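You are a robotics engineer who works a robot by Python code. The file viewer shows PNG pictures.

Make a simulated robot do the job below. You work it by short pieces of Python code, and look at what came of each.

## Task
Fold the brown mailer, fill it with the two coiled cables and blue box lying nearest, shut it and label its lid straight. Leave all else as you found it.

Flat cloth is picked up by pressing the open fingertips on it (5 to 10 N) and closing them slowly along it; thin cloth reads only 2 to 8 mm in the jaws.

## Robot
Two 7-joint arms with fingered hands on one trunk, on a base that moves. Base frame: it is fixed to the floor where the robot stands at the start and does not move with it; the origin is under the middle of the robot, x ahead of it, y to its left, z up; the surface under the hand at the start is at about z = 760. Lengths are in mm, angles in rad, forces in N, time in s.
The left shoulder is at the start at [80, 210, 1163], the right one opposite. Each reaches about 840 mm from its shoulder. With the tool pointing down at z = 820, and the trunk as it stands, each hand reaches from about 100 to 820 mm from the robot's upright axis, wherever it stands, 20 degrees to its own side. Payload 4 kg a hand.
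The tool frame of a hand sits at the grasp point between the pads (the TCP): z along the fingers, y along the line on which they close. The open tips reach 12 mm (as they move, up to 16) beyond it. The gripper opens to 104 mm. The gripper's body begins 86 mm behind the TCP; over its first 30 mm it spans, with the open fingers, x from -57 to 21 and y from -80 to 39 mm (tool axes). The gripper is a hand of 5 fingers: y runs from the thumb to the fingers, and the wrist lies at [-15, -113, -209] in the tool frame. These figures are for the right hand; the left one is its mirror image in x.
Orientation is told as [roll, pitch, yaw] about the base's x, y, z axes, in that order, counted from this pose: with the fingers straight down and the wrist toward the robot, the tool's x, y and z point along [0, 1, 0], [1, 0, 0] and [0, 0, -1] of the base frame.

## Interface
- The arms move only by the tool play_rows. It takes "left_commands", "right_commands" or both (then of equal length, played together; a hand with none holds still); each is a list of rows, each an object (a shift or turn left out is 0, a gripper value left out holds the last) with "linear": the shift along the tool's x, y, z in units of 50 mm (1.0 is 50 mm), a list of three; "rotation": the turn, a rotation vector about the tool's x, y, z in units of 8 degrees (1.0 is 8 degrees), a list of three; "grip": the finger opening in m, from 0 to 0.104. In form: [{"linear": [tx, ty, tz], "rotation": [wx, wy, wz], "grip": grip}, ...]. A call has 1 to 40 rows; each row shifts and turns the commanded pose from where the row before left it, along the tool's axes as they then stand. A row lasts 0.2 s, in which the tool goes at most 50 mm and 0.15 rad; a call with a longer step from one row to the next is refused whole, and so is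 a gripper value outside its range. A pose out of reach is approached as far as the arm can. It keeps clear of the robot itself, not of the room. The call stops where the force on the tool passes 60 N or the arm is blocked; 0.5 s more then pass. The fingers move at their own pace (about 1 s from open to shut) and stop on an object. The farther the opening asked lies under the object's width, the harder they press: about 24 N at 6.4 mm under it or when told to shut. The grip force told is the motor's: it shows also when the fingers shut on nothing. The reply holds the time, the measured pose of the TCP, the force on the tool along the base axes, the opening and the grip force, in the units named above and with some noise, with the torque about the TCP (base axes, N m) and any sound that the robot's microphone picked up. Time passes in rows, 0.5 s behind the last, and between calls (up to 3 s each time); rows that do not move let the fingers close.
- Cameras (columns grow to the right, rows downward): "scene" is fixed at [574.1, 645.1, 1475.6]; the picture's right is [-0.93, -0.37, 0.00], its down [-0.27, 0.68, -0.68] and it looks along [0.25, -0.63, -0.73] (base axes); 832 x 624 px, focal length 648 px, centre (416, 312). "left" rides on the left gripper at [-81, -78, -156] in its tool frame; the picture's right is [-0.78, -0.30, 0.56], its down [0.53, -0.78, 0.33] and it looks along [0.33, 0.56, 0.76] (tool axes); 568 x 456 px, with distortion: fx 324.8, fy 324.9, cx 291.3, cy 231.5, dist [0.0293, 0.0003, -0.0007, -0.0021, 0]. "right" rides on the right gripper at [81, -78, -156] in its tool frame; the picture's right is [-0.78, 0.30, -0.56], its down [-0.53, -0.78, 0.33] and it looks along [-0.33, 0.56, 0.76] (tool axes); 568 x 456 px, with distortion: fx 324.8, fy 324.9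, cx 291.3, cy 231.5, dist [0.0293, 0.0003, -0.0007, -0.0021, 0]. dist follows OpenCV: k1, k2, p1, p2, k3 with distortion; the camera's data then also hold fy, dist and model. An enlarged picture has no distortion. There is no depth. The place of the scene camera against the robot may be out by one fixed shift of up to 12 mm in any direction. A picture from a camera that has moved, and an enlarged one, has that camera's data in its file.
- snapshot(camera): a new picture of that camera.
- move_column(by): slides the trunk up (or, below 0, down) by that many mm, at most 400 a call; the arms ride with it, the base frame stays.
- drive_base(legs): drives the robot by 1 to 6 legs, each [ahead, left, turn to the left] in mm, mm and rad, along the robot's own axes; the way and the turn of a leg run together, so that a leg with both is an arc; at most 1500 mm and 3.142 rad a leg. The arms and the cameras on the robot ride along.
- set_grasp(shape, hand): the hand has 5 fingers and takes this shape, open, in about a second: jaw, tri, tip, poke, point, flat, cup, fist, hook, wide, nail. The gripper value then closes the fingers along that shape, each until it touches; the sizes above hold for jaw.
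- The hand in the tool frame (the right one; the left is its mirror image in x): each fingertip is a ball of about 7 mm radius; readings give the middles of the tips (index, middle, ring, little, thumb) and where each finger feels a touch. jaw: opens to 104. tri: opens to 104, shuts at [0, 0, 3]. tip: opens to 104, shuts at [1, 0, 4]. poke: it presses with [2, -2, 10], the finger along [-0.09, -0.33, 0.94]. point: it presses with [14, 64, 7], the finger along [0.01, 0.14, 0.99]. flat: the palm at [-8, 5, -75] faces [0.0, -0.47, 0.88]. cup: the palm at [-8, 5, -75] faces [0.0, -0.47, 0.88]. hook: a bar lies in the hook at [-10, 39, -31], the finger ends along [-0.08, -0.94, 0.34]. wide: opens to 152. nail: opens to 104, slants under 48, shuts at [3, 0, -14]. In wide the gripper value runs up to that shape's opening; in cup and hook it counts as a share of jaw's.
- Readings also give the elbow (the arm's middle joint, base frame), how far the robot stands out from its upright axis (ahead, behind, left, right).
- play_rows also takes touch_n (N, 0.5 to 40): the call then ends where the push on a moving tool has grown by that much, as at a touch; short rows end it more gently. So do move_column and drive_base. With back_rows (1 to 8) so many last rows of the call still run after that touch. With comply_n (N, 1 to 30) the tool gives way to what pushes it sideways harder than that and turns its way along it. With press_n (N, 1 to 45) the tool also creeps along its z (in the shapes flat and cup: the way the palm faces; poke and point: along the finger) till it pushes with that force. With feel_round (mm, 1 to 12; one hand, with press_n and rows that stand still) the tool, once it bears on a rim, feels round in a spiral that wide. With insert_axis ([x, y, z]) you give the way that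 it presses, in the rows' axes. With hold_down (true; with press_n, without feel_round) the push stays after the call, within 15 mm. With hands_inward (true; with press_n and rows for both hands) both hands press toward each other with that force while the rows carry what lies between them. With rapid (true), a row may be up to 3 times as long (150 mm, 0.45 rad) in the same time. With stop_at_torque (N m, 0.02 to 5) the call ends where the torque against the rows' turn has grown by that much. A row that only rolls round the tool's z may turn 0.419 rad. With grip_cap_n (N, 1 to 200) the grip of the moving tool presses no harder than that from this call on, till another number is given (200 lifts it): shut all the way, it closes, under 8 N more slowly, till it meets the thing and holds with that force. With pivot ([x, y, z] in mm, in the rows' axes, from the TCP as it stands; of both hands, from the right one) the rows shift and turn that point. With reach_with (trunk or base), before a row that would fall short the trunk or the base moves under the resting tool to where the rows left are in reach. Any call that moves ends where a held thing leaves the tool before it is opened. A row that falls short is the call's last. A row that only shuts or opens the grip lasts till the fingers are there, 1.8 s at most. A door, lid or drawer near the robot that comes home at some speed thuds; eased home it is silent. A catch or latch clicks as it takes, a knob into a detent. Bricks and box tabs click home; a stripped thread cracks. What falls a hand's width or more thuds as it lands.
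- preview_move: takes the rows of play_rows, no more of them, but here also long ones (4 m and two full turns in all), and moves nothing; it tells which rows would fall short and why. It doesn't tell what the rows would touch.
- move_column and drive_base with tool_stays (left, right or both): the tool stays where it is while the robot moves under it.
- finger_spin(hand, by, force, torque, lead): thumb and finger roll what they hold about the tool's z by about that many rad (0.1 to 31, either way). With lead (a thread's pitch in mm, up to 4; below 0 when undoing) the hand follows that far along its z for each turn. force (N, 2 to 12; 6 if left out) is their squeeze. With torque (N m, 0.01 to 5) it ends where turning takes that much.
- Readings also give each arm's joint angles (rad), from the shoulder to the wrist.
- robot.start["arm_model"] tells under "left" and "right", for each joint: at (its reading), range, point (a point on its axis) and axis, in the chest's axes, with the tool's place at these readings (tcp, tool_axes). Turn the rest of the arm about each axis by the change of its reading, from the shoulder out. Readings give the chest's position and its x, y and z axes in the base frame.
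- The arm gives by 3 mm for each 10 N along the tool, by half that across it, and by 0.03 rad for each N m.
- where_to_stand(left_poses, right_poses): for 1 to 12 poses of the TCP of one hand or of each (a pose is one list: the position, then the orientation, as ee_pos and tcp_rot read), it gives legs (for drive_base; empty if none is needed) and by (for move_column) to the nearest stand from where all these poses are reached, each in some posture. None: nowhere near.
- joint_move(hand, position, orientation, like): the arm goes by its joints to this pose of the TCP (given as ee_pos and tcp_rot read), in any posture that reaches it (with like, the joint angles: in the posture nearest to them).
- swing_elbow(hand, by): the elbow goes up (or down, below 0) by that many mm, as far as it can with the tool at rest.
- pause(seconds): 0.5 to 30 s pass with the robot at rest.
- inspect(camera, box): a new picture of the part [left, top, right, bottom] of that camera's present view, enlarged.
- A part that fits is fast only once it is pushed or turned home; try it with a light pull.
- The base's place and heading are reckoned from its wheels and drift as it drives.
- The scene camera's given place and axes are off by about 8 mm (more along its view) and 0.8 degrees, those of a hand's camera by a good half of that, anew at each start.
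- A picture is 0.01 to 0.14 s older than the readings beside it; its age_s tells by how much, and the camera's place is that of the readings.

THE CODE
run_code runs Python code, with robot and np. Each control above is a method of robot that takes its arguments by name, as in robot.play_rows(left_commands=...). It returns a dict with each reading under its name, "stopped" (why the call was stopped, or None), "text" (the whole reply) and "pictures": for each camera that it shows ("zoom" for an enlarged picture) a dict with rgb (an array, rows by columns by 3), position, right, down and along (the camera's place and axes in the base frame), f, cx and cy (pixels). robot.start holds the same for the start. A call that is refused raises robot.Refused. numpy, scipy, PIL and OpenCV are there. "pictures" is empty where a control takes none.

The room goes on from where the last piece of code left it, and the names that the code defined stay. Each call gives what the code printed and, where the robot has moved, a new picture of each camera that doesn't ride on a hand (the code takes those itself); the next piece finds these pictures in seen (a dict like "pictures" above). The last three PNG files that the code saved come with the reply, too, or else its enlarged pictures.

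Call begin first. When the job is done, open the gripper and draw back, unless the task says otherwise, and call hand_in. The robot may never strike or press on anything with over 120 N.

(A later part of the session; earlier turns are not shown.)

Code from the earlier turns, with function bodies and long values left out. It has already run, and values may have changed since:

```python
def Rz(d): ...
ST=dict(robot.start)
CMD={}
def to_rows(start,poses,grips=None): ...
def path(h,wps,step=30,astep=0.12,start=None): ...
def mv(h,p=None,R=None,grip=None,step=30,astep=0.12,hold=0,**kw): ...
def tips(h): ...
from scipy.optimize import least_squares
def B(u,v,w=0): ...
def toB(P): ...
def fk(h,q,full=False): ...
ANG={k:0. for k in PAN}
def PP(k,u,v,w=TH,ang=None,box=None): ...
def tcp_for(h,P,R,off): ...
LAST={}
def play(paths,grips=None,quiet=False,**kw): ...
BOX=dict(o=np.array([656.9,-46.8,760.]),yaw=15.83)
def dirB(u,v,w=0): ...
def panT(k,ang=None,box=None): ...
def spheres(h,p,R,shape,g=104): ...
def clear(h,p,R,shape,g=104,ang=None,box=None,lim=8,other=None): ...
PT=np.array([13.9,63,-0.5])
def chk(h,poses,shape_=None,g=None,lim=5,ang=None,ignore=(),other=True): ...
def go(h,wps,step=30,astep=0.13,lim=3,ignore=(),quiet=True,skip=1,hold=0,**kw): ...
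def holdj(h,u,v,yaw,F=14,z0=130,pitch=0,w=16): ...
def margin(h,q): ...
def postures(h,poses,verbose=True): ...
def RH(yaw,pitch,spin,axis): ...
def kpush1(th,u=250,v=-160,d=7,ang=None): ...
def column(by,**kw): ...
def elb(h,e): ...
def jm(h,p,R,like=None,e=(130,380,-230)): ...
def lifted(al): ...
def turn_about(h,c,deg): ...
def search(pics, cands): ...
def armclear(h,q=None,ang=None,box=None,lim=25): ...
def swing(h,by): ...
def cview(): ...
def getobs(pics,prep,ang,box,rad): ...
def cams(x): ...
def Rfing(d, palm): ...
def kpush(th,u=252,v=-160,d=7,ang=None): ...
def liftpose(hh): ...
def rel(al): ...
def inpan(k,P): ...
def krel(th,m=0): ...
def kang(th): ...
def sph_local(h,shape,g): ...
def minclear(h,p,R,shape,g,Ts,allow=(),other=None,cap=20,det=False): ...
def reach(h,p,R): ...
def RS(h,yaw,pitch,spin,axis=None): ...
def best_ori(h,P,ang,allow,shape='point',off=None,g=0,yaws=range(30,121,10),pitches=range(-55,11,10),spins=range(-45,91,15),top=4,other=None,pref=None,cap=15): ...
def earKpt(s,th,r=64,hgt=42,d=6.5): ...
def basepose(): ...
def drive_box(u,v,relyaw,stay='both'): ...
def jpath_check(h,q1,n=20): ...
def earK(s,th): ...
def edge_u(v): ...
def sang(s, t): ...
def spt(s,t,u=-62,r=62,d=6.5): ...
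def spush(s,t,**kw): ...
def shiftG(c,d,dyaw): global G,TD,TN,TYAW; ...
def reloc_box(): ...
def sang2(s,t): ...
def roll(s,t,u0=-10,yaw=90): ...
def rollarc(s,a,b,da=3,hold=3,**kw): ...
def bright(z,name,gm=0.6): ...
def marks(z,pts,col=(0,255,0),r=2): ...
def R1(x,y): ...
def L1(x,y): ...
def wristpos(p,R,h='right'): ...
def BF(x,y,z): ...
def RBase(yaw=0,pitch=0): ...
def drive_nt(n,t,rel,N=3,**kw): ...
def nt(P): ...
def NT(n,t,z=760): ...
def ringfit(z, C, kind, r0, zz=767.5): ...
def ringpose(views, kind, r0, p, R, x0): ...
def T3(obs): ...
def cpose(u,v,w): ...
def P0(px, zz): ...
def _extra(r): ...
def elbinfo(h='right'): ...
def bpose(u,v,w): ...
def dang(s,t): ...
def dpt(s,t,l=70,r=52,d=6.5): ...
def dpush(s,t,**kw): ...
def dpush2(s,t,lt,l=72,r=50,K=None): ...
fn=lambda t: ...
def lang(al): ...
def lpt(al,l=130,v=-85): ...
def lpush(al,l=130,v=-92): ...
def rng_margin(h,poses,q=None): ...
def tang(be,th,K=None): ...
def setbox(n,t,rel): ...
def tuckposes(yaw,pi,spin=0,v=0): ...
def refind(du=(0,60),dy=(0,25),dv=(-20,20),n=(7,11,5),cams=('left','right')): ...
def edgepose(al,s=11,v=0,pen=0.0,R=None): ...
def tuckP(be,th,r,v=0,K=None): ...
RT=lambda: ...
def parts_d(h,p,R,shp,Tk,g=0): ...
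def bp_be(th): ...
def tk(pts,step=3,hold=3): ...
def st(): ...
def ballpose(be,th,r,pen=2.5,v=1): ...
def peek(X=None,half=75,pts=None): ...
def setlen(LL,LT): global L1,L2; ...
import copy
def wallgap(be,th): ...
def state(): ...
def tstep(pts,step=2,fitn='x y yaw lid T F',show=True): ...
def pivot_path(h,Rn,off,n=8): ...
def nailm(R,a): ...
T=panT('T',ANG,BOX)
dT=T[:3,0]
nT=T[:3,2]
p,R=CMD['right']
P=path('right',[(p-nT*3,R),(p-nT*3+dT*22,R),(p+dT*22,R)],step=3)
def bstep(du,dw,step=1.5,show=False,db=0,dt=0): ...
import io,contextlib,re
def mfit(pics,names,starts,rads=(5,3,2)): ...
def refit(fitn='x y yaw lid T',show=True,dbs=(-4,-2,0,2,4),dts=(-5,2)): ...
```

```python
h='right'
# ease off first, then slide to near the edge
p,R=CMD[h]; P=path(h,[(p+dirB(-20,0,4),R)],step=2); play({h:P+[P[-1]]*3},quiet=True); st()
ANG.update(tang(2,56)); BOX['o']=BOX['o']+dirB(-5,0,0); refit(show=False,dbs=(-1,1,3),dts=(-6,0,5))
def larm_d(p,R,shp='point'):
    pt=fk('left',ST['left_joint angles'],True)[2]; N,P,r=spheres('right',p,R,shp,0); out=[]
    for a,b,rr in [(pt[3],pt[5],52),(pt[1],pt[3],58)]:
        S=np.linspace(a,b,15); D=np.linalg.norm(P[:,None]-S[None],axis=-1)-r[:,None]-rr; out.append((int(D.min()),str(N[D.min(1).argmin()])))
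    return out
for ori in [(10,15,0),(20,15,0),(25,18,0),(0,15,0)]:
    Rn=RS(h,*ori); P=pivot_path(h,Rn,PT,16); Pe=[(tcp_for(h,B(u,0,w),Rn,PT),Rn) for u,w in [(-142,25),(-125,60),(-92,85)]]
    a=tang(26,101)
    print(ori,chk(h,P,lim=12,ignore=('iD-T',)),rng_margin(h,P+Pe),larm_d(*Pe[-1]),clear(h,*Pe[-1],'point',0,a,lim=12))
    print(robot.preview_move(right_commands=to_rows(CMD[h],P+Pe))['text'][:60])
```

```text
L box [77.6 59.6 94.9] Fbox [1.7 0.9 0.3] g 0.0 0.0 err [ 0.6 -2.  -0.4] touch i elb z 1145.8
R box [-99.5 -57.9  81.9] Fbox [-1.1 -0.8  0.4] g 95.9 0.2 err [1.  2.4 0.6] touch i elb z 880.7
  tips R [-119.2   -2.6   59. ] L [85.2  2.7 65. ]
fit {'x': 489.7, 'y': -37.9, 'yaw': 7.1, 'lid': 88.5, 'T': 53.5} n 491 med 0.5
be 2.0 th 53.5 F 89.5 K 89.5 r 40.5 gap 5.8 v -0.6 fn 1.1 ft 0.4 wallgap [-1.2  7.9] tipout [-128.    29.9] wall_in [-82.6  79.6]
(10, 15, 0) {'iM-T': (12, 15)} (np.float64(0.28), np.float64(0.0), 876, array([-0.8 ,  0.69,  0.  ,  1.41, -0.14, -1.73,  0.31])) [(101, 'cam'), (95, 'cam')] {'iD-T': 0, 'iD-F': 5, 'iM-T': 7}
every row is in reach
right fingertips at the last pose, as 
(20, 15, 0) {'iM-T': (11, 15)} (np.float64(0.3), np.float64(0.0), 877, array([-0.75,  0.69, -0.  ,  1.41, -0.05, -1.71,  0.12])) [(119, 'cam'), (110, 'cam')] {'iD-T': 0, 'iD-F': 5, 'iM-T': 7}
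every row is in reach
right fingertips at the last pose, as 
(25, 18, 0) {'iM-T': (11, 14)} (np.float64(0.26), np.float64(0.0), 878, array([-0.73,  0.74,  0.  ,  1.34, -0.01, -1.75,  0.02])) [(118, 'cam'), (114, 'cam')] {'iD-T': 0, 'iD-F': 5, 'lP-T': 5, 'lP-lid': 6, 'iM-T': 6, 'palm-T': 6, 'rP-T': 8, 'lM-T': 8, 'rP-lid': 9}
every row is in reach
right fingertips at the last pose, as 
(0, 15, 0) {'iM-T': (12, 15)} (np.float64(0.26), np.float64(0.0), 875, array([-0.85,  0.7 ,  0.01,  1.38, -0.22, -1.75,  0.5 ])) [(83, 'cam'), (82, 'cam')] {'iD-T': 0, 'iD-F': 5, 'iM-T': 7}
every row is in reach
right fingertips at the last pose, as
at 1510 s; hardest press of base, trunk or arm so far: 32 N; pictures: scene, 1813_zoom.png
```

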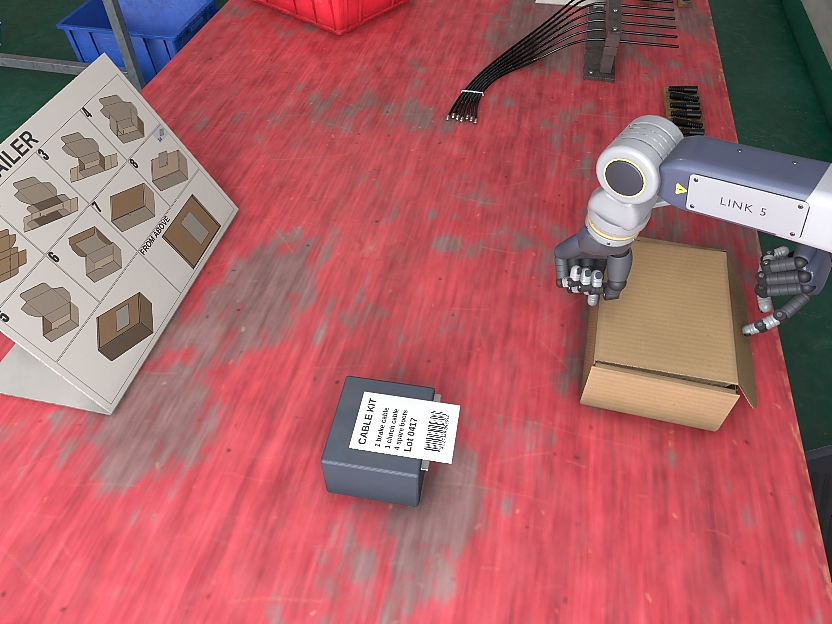

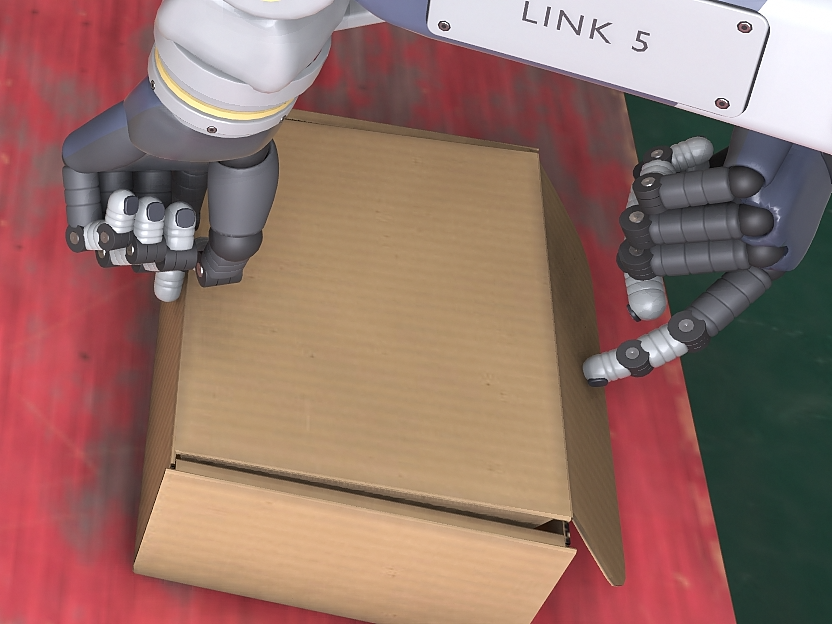

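```python
h='right'
p,R=CMD[h]; P=path(h,[(p+dirB(-22,0,14),R),(p+dirB(-50,0,30),R)],step=3); play({h:P+[P[-1]]*3},quiet=True); st()
pics=look(save_=False,c=B(-30,0,80),half=150)
c=[(tang(be,th),dict(BOX)) for be in np.arange(0,34,2) for th in np.arange(30,60,4)]
search([pics[0],pics[2]],c); ANG['F']=86.5
refit('x y yaw lid T F',dbs=(-2,0,2),dts=(-3,3))
```

```text
L box [85.2 59.5 94.8] Fbox [ 0.7 -0.2 -0. ] g 96.2 0.1 err [ 0.7 -2.  -0.5] touch i elb z 1145.8
R box [-143.8  -56.7  110.8] Fbox [ 0.3  0.  -0.3] g 95.9 0.1 err [ 0.4  1.7 -0.5] touch - elb z 871.1
  tips R [-162.    -0.4   88.6] L [91.   3.5 65.6]
fit {'x': 489.5, 'y': -38.1, 'yaw': 7.3, 'lid': 74.2, 'T': 48.5, 'F': 87.6} n 467 med 0.49
be 16.3 th 48.5 F 87.6 K 89.5 r 93.9 gap 12.7 v 0.2 fn -0.4 ft -0.1 wallgap [30.9 36.7] tipout [-137.3   88.9] wall_in [-85.2  79.6]
at 1514 s; hardest press of base, trunk or arm so far: 32 N; pictures: scene, a.png, b.png
```

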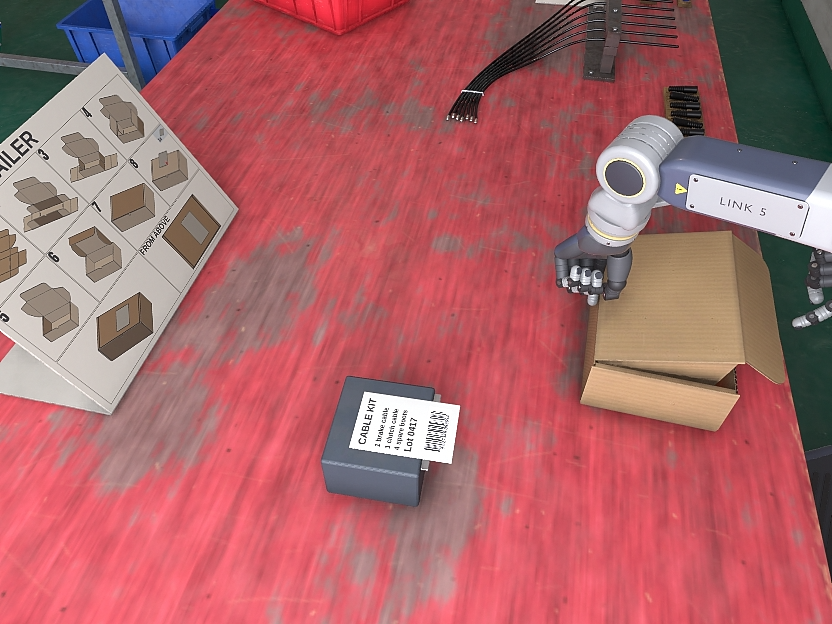

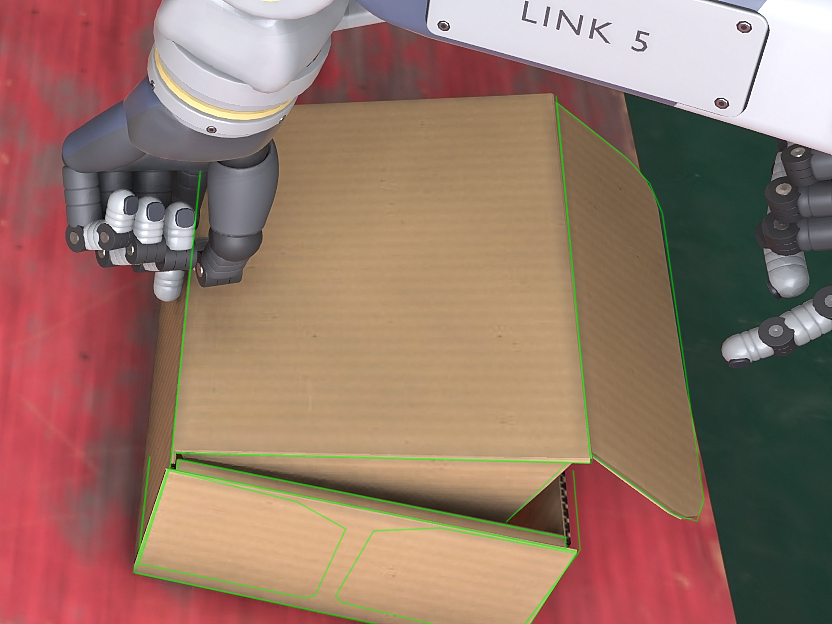

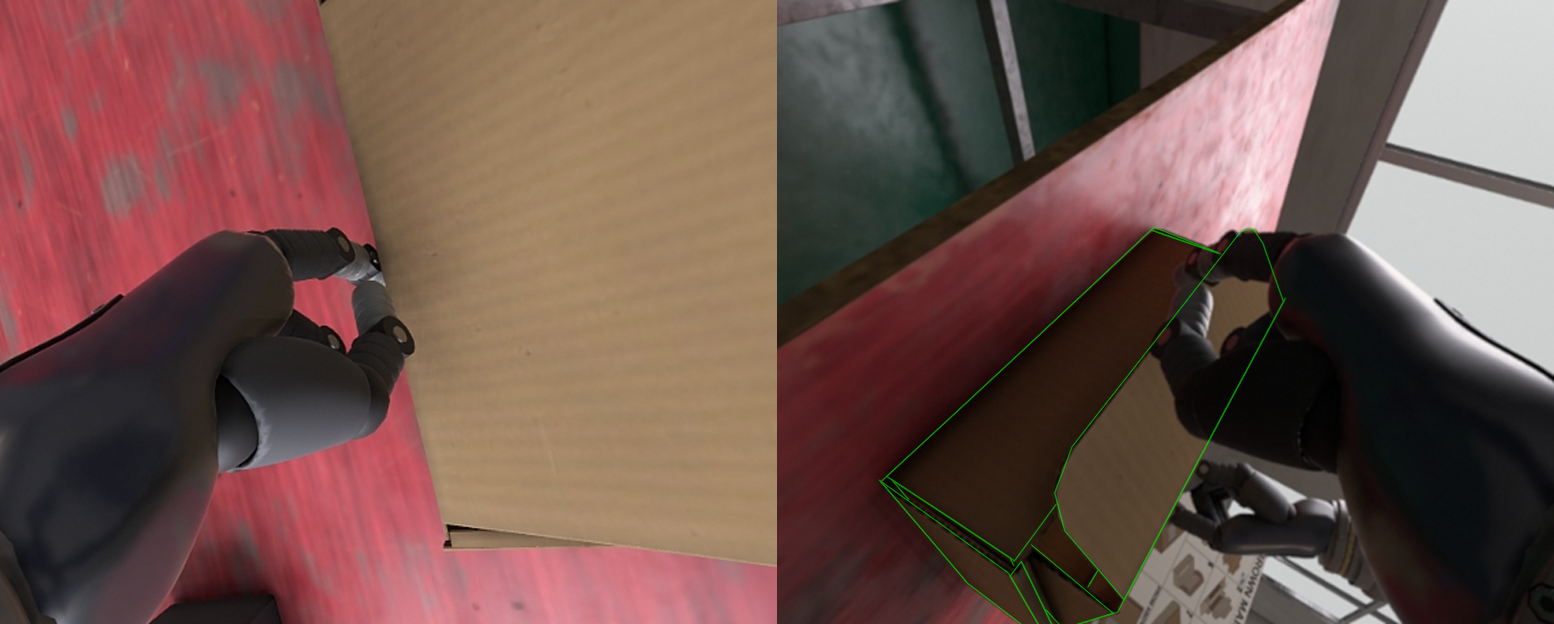

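```python
h='right'; ANG['F']=90
RV=RS(h,12,17,0)
go(h,[(tcp_for(h,B(-185,0,95),CMD[h][1],PT),CMD[h][1])])
P=pivot_path(h,RV,PT,20); print(chk(h,P,lim=12)); play({h:P},quiet=True)
go(h,[(tcp_for(h,B(-152,0,76),RV,PT),RV)],step=10,hold=3); st(); elbinfo(h)
refit(dbs=(0,),dts=(0,))
```

```text
{}
L box [85.5 59.5 94.7] Fbox [ 0.4 -0.1  0.1] g 95.9 0.0 err [ 0.6 -1.9 -0.6] touch i elb z 1145.4
R box [-207.4  -24.8   93.9] Fbox [-0.2  0.2 -0.1] g 95.9 0.1 err [ 0.6  1.4 -0. ] touch - elb z 906.1
  tips R [-152.    -0.3   75.8] L [91.9  3.4 66.6]
  right q [-0.813, 0.559, -0.079, 1.593, -0.103, -1.824, 0.367] elbow [-275. -296.] 906 chest 1172 reach 394
fit {'x': 489.8, 'y': -38.5, 'yaw': 7.2, 'lid': 74.5, 'T': 47.6} n 415 med 0.51
be 16.0 th 47.6 F 90.0 K 89.5 r 92.1 gap -3.7 v -0.0 fn -0.0 ft 0.2 wallgap [32.4 32.9] tipout [-137.9   88.9] wall_in [-81.9  79.6]
at 1521 s; hardest press of base, trunk or arm so far: 32 N; pictures: scene, a.png, b.png
```

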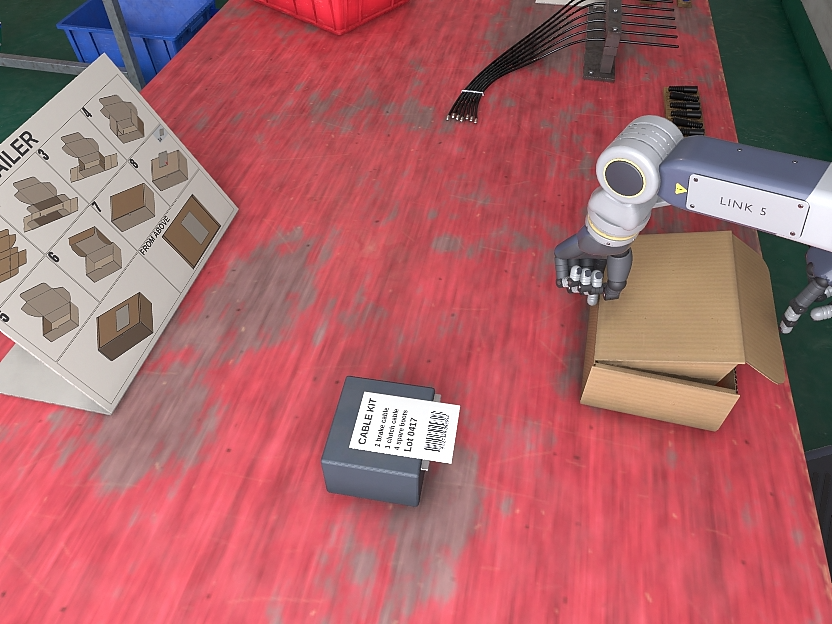

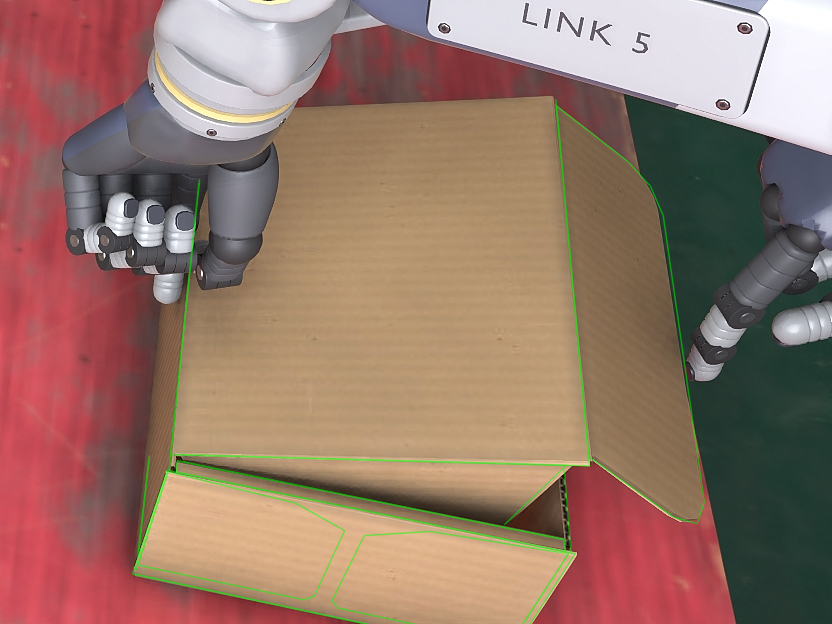

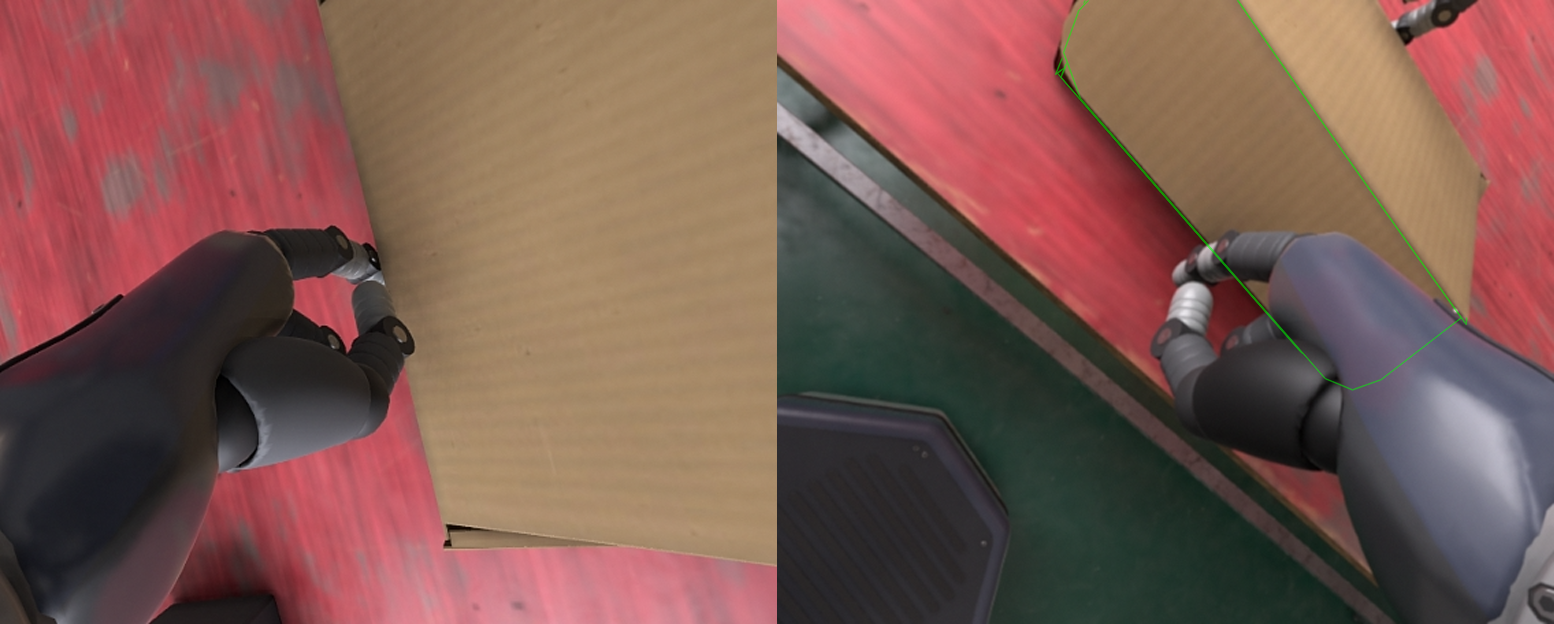

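```python
def edge_state(u,w):
    s=least_squares(lambda x:toB(PP('T',L2,0,0,tang(*x)))[[0,2]]-[u,w],[180-ANG['K']-ANG['lid'],ANG['T']]); return s.x.round(1)
print([(u,w,edge_state(u,w)) for u,w in [(-128,89),(-115,90),(-100,97),(-88,102),(-79,102),(-79,85),(-79,70)]])
bstep(20,0,db=1,dt=8)
bstep(16,2,db=3,dt=16,show=True); print(LAST['right_touch'])
```

```text
[(-128, 89, array([19.6, 60.4])), (-115, 90, array([23.3, 74.3])), (-100, 97, array([28.4, 87.7])), (-88, 102, array([32. , 97.4])), (-79, 102, array([ 33.2, 104.7])), (-79, 85, array([ 27.4, 105.8])), (-79, 70, array([ 22.1, 105.6]))]
   F [-2.7  0.   0.2] L [ 1.9 -0.  -0.1] tip [-130.9    1.1   76.2]
fit {'x': 490.9, 'y': -38.2, 'yaw': 7.1, 'lid': 70.7, 'T': 62.3} n 403 med 0.5
be 19.8 th 62.3 F 90.0 K 89.5 r 85.0 gap -4.8 v 0.8 fn 2.0 ft 1.8 wallgap [30.9 48.1] tipout [-126.4   87.9] wall_in [-81.9  79.6]
   F [-3.4  0.5  0. ] L [ 3.5 -0.6 -0.5] tip [-117.1    1.    76.6]
fit {'x': 492.4, 'y': -38.4, 'yaw': 7.2, 'lid': 66.9, 'T': 76.9} n 376 med 0.49
be 23.6 th 76.9 F 90.0 K 89.5 r 86.6 gap -2.4 v 1.6 fn 2.8 ft 2.1 wallgap [24.2 64.1] tipout [-112.4   88.9] wall_in [-81.9  79.6]
[[11.9, 67.4, -13.1], None, None, None, None]
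at 1528 s; hardest press of base, trunk or arm so far: 32 N; pictures: scene, a.png, b.png
```

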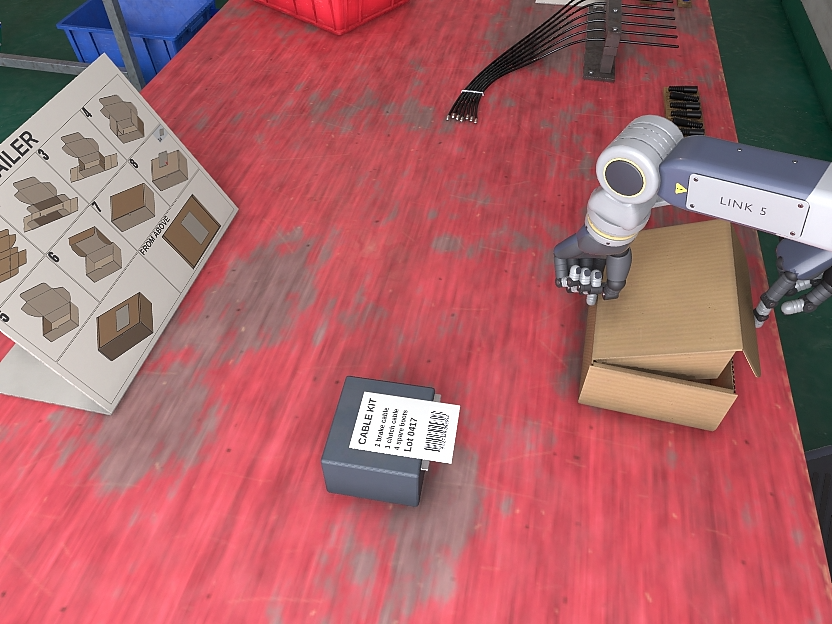

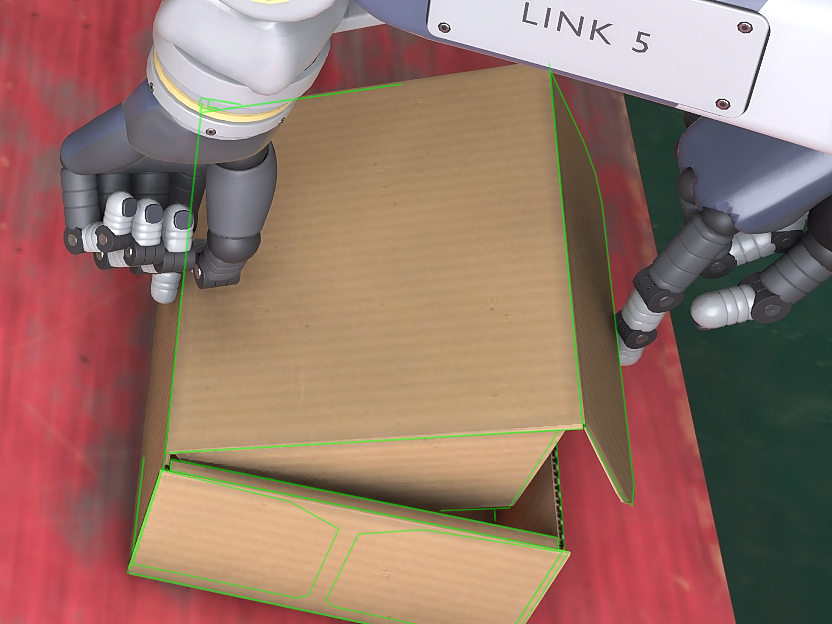

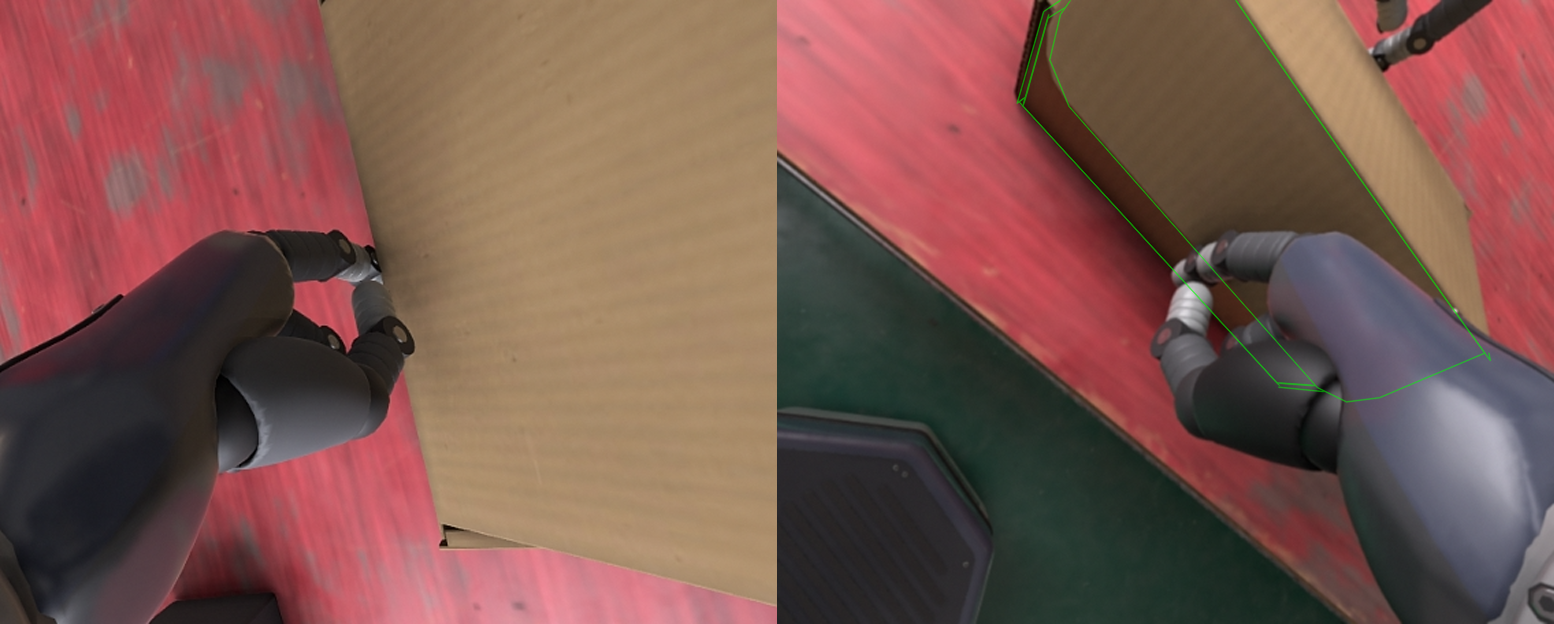

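```python
bstep(13,8,db=4,dt=12)
bstep(13,8,db=3.5,dt=10,show=True); print(LAST['right_touch'],LAST.get('left_touch'))
```

```text
F [-2.9 -0.6 -0.3] L [3.5 0.1 0.1] tip [-105.3    0.6   85.2]
fit {'x': 492.3, 'y': -38.4, 'yaw': 7.3, 'lid': 61.4, 'T': 95.9} n 395 med 0.54
be 29.1 th 95.9 F 90.0 K 89.5 r 86.8 gap 9.8 v 0.7 fn 2.6 ft 1.4 wallgap [ 7.7 84.1] tipout [-90.7  94.1] wall_in [-81.9  79.6]
   F [-2.9  0.4  0.2] L [3.  0.3 0.1] tip [-93.8   3.   91.5]
fit {'x': 491.8, 'y': -37.7, 'yaw': 6.7, 'lid': 57.0, 'T': 100.1} n 359 med 0.47
be 33.5 th 100.1 F 90.0 K 89.5 r 89.1 gap 2.9 v 1.2 fn 2.7 ft 1.0 wallgap [ 6.2 96.7] tipout [-84.3 105.1] wall_in [-81.9  79.6]
[[12.4, 67.3, -12.0], None, None, None, None] [[-19.4, 61.6, 1.0], None, None, None, None]
at 1534 s; hardest press of base, trunk or arm so far: 32 N; pictures: scene, a.png, b.png
```

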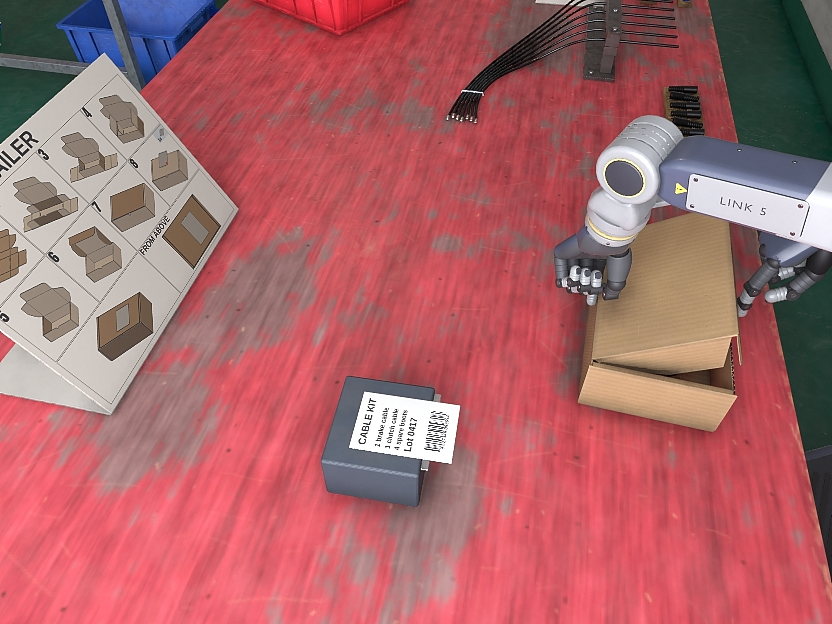

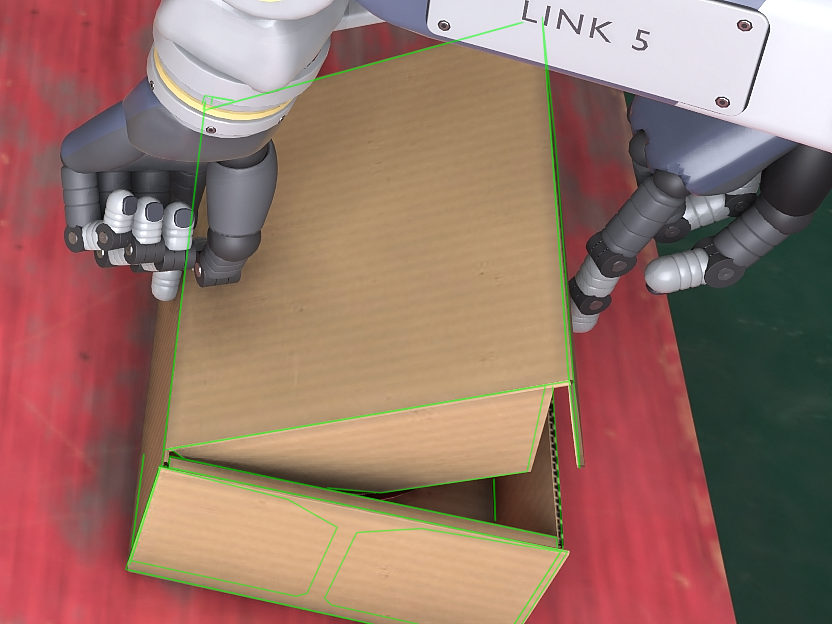

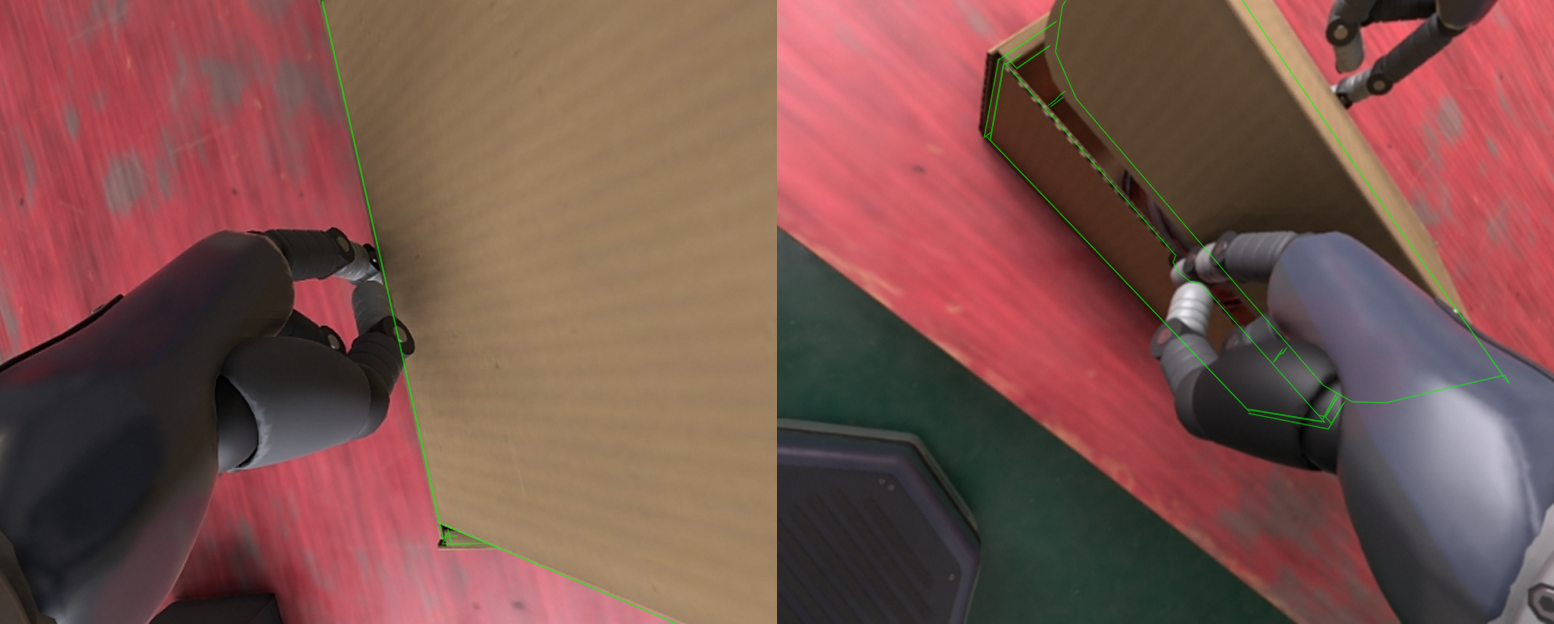

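```python
h='right'
p,R=CMD[h]; P=path(h,[(p+dirB(-28,0,-6),R),(p+dirB(-60,0,0),R)],step=4); play({h:P+[P[-1]]*2},quiet=True)
RK=RS(h,30,-31,-88)
P=pivot_path(h,RK,PT,20); print(chk(h,P,lim=12,ang=tang(27,80))); play({h:P+[P[-1]]*2},quiet=True); st()
pics=look(save_=False,c=B(-30,0,80),half=150); BOX['o']=BOX['o']+dirB(-2,0,0)
c=[(tang(be,th),dict(BOX)) for be in np.arange(16,36,2) for th in np.arange(66,96,4)]
search([pics[0],pics[2]],c)
refit('x y yaw lid T F',dbs=(-2,0,2),dts=(-3,3))
```

```text
{}
L box [82.  60.3 94.2] Fbox [ 0.5 -0.4  0.6] g 0.1 0.0 err [ 0.1 -2.  -1.1] touch i elb z 1145.4
R box [-129.7  -55.8  116.4] Fbox [ 0.2 -0.4 -0.8] g 0.2 0.0 err [ 2.3  2.4 -0.9] touch - elb z 877.6
  tips R [-148.7    1.1   93.6] L [88.9  3.4 64.7]
fit {'x': 490.0, 'y': -38.0, 'yaw': 7.1, 'lid': 66.2, 'T': 70.8, 'F': 90.6} n 459 med 0.49
be 24.3 th 70.8 F 90.6 K 89.5 r 94.9 gap 19.0 v 2.3 fn -0.7 ft 0.5 wallgap [32.8 61.9] tipout [-118.    96.4] wall_in [-81.   79.6]
at 1543 s; hardest press of base, trunk or arm so far: 32 N; pictures: scene, a.png, b.png
```

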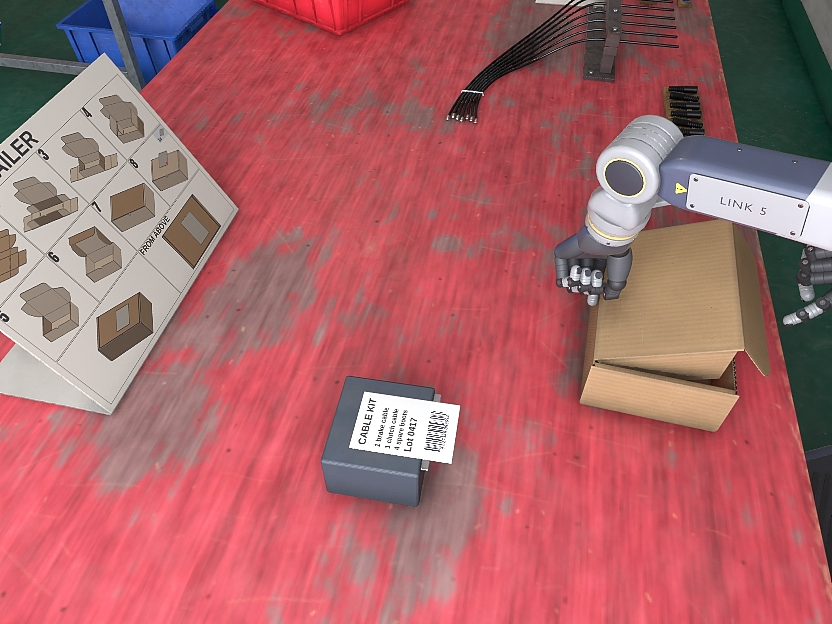

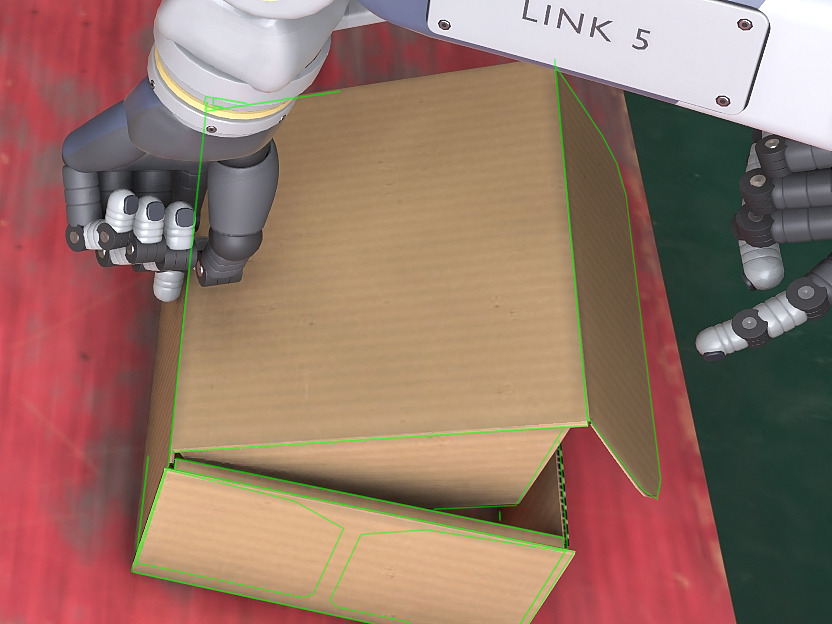

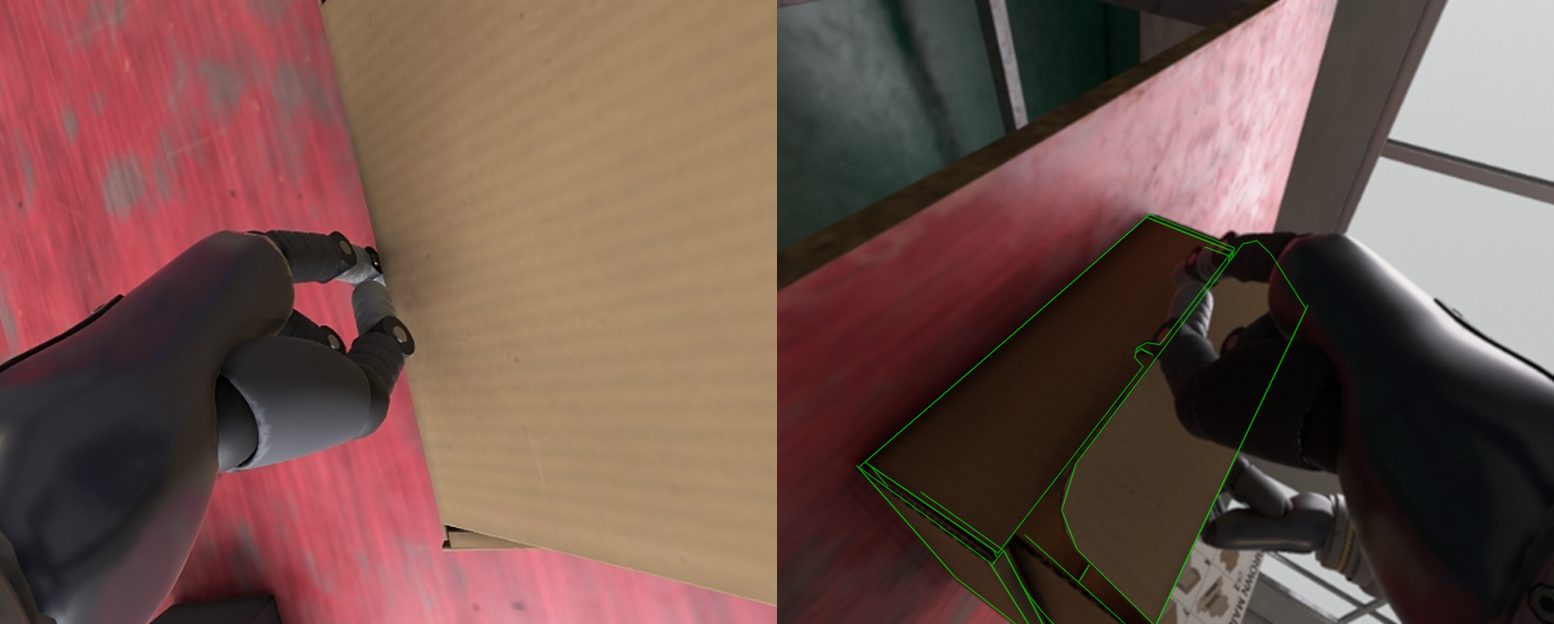

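```python
h='right'; ANG['F']=90
def fp(r,gap,v=-1): return tcp_for(h,PP('T',L1+r,v,-gap),RK,PT),RK
go(h,[fp(80,24),fp(58,16)],step=8); mv(h,*fp(58,5.5),step=2,hold=3); state()
tstep([(24,78),(24.5,85),(26,92)],step=2)
```

```text
! right off by [ 1.3  3.8 -2.2]
R box [-91.1 -55.2 132.6] Fbox [-0.4  0.2 -0. ] g 96.2 0.1 err [ 0.6  2.7 -1.7] touch - elb z 887.6
be 24.3 th 70.8 F 90.0 K 89.5 r 58.2 gap 2.9 v 0.4 fn 0.2 ft 0.3 wallgap [32.2 62.5] tipout [-118.    96.4] wall_in [-81.9  79.6]
be 24.3 th 70.8 F 90.0 K 89.5 r 58.2 gap 2.9 v 0.4 fn 0.2 ft 0.3 wallgap [32.2 62.5] tipout [-118.    96.4] wall_in [-81.9  79.6]
L box [84.6 60.  94.3] Fbox [ 2.7 -0.2  0.6] g 96.2 0.1 err [ 0.4 -1.7 -1. ] touch i elb z 1145.1
R box [-74.8 -53.2 128.3] Fbox [-2.6  1.   0. ] g 96.2 0.0 err [-1.8  4.5 -0.4] touch i elb z 893.0
  tips R [-93.    2.9 105.3] L [91.1  2.8 65.1]
fit {'x': 491.5, 'y': -37.4, 'yaw': 7.3, 'lid': 67.7, 'T': 87.8, 'F': 88.0} n 504 med 0.55
be 22.8 th 87.8 F 88.0 K 89.5 r 46.5 gap 5.6 v 2.9 fn 2.4 ft 1.1 wallgap [ 8.3 67. ] tipout [-100.7   78.9] wall_in [-84.6  79.6]
at 1550 s; hardest press of base, trunk or arm so far: 32 N; pictures: scene, a.png, b.png
```

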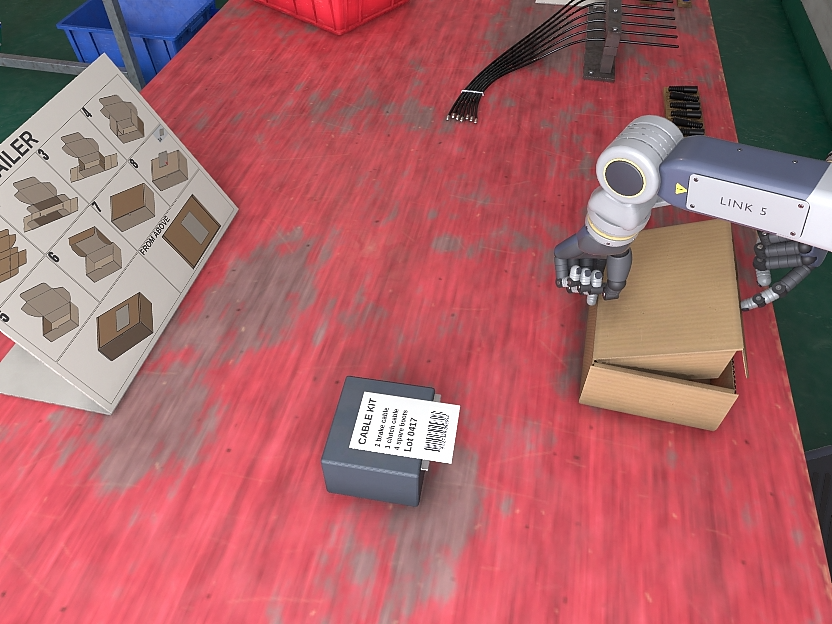

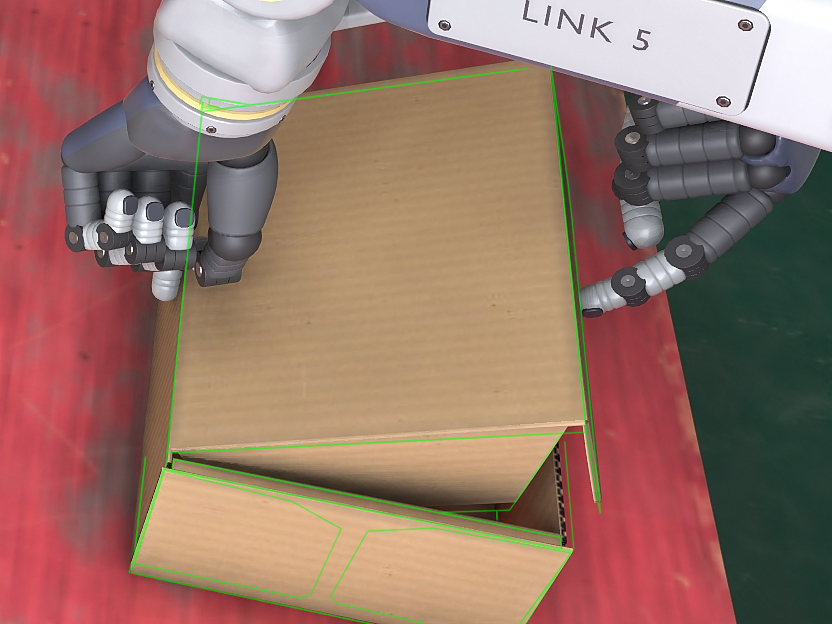

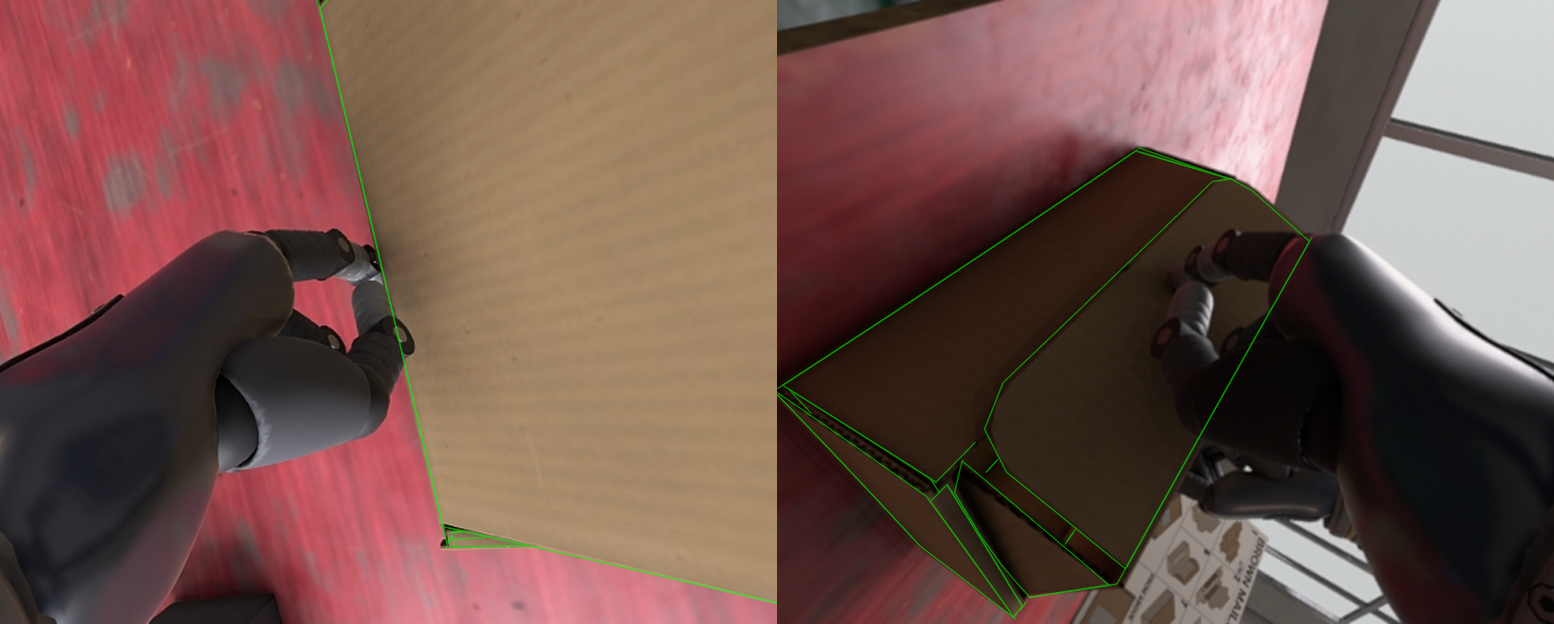

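```python
ANG['F']=90; ANG.update(tang(24,89))
def refit(fitn='x y yaw lid T',show=True,dbs=(-4,-2,0,2,4),dts=(-5,2),only_scene=False):
    pics=look(save_=False,c=B(-30,0,80),half=150); be=180-ANG['K']-ANG['lid']; th=ANG['T']
    print(mfit([pics[0]] if only_scene else [pics[0],pics[2]],fitn,[tang(max(be+db,0),th+db+dt) for db in dbs for dt in dts]).strip())
    if show: look(c=B(-30,0,80),half=150)
    return state()
bstep(11,11,db=3.5,dt=8,show=True)
refit(show=False,dbs=(-1,0,1,2),dts=(-2,1),only_scene=True)
```

```text
F [-3.4 -0.1  0.4] L [3.3 0.  0.2] tip [-85.2   2.9 115.5]
fit {'x': 491.5, 'y': -37.8, 'yaw': 7.3, 'lid': 62.2, 'T': 95.3} n 554 med 0.56
be 28.3 th 95.3 F 90.0 K 89.5 r 48.9 gap 3.3 v 3.4 fn 3.2 ft 0.9 wallgap [ 7.6 81.9] tipout [-91.6  92. ] wall_in [-81.9  79.6]
fit {'x': 491.4, 'y': -38.6, 'yaw': 7.3, 'lid': 61.0, 'T': 96.5} n 347 med 0.51
be 29.5 th 96.5 F 90.0 K 89.5 r 52.4 gap 3.4 v 4.1 fn 3.2 ft 0.9 wallgap [ 7.3 85.4] tipout [-89.9  95.2] wall_in [-81.9  79.6]
at 1554 s; hardest press of base, trunk or arm so far: 32 N; pictures: scene, a.png, b.png
```

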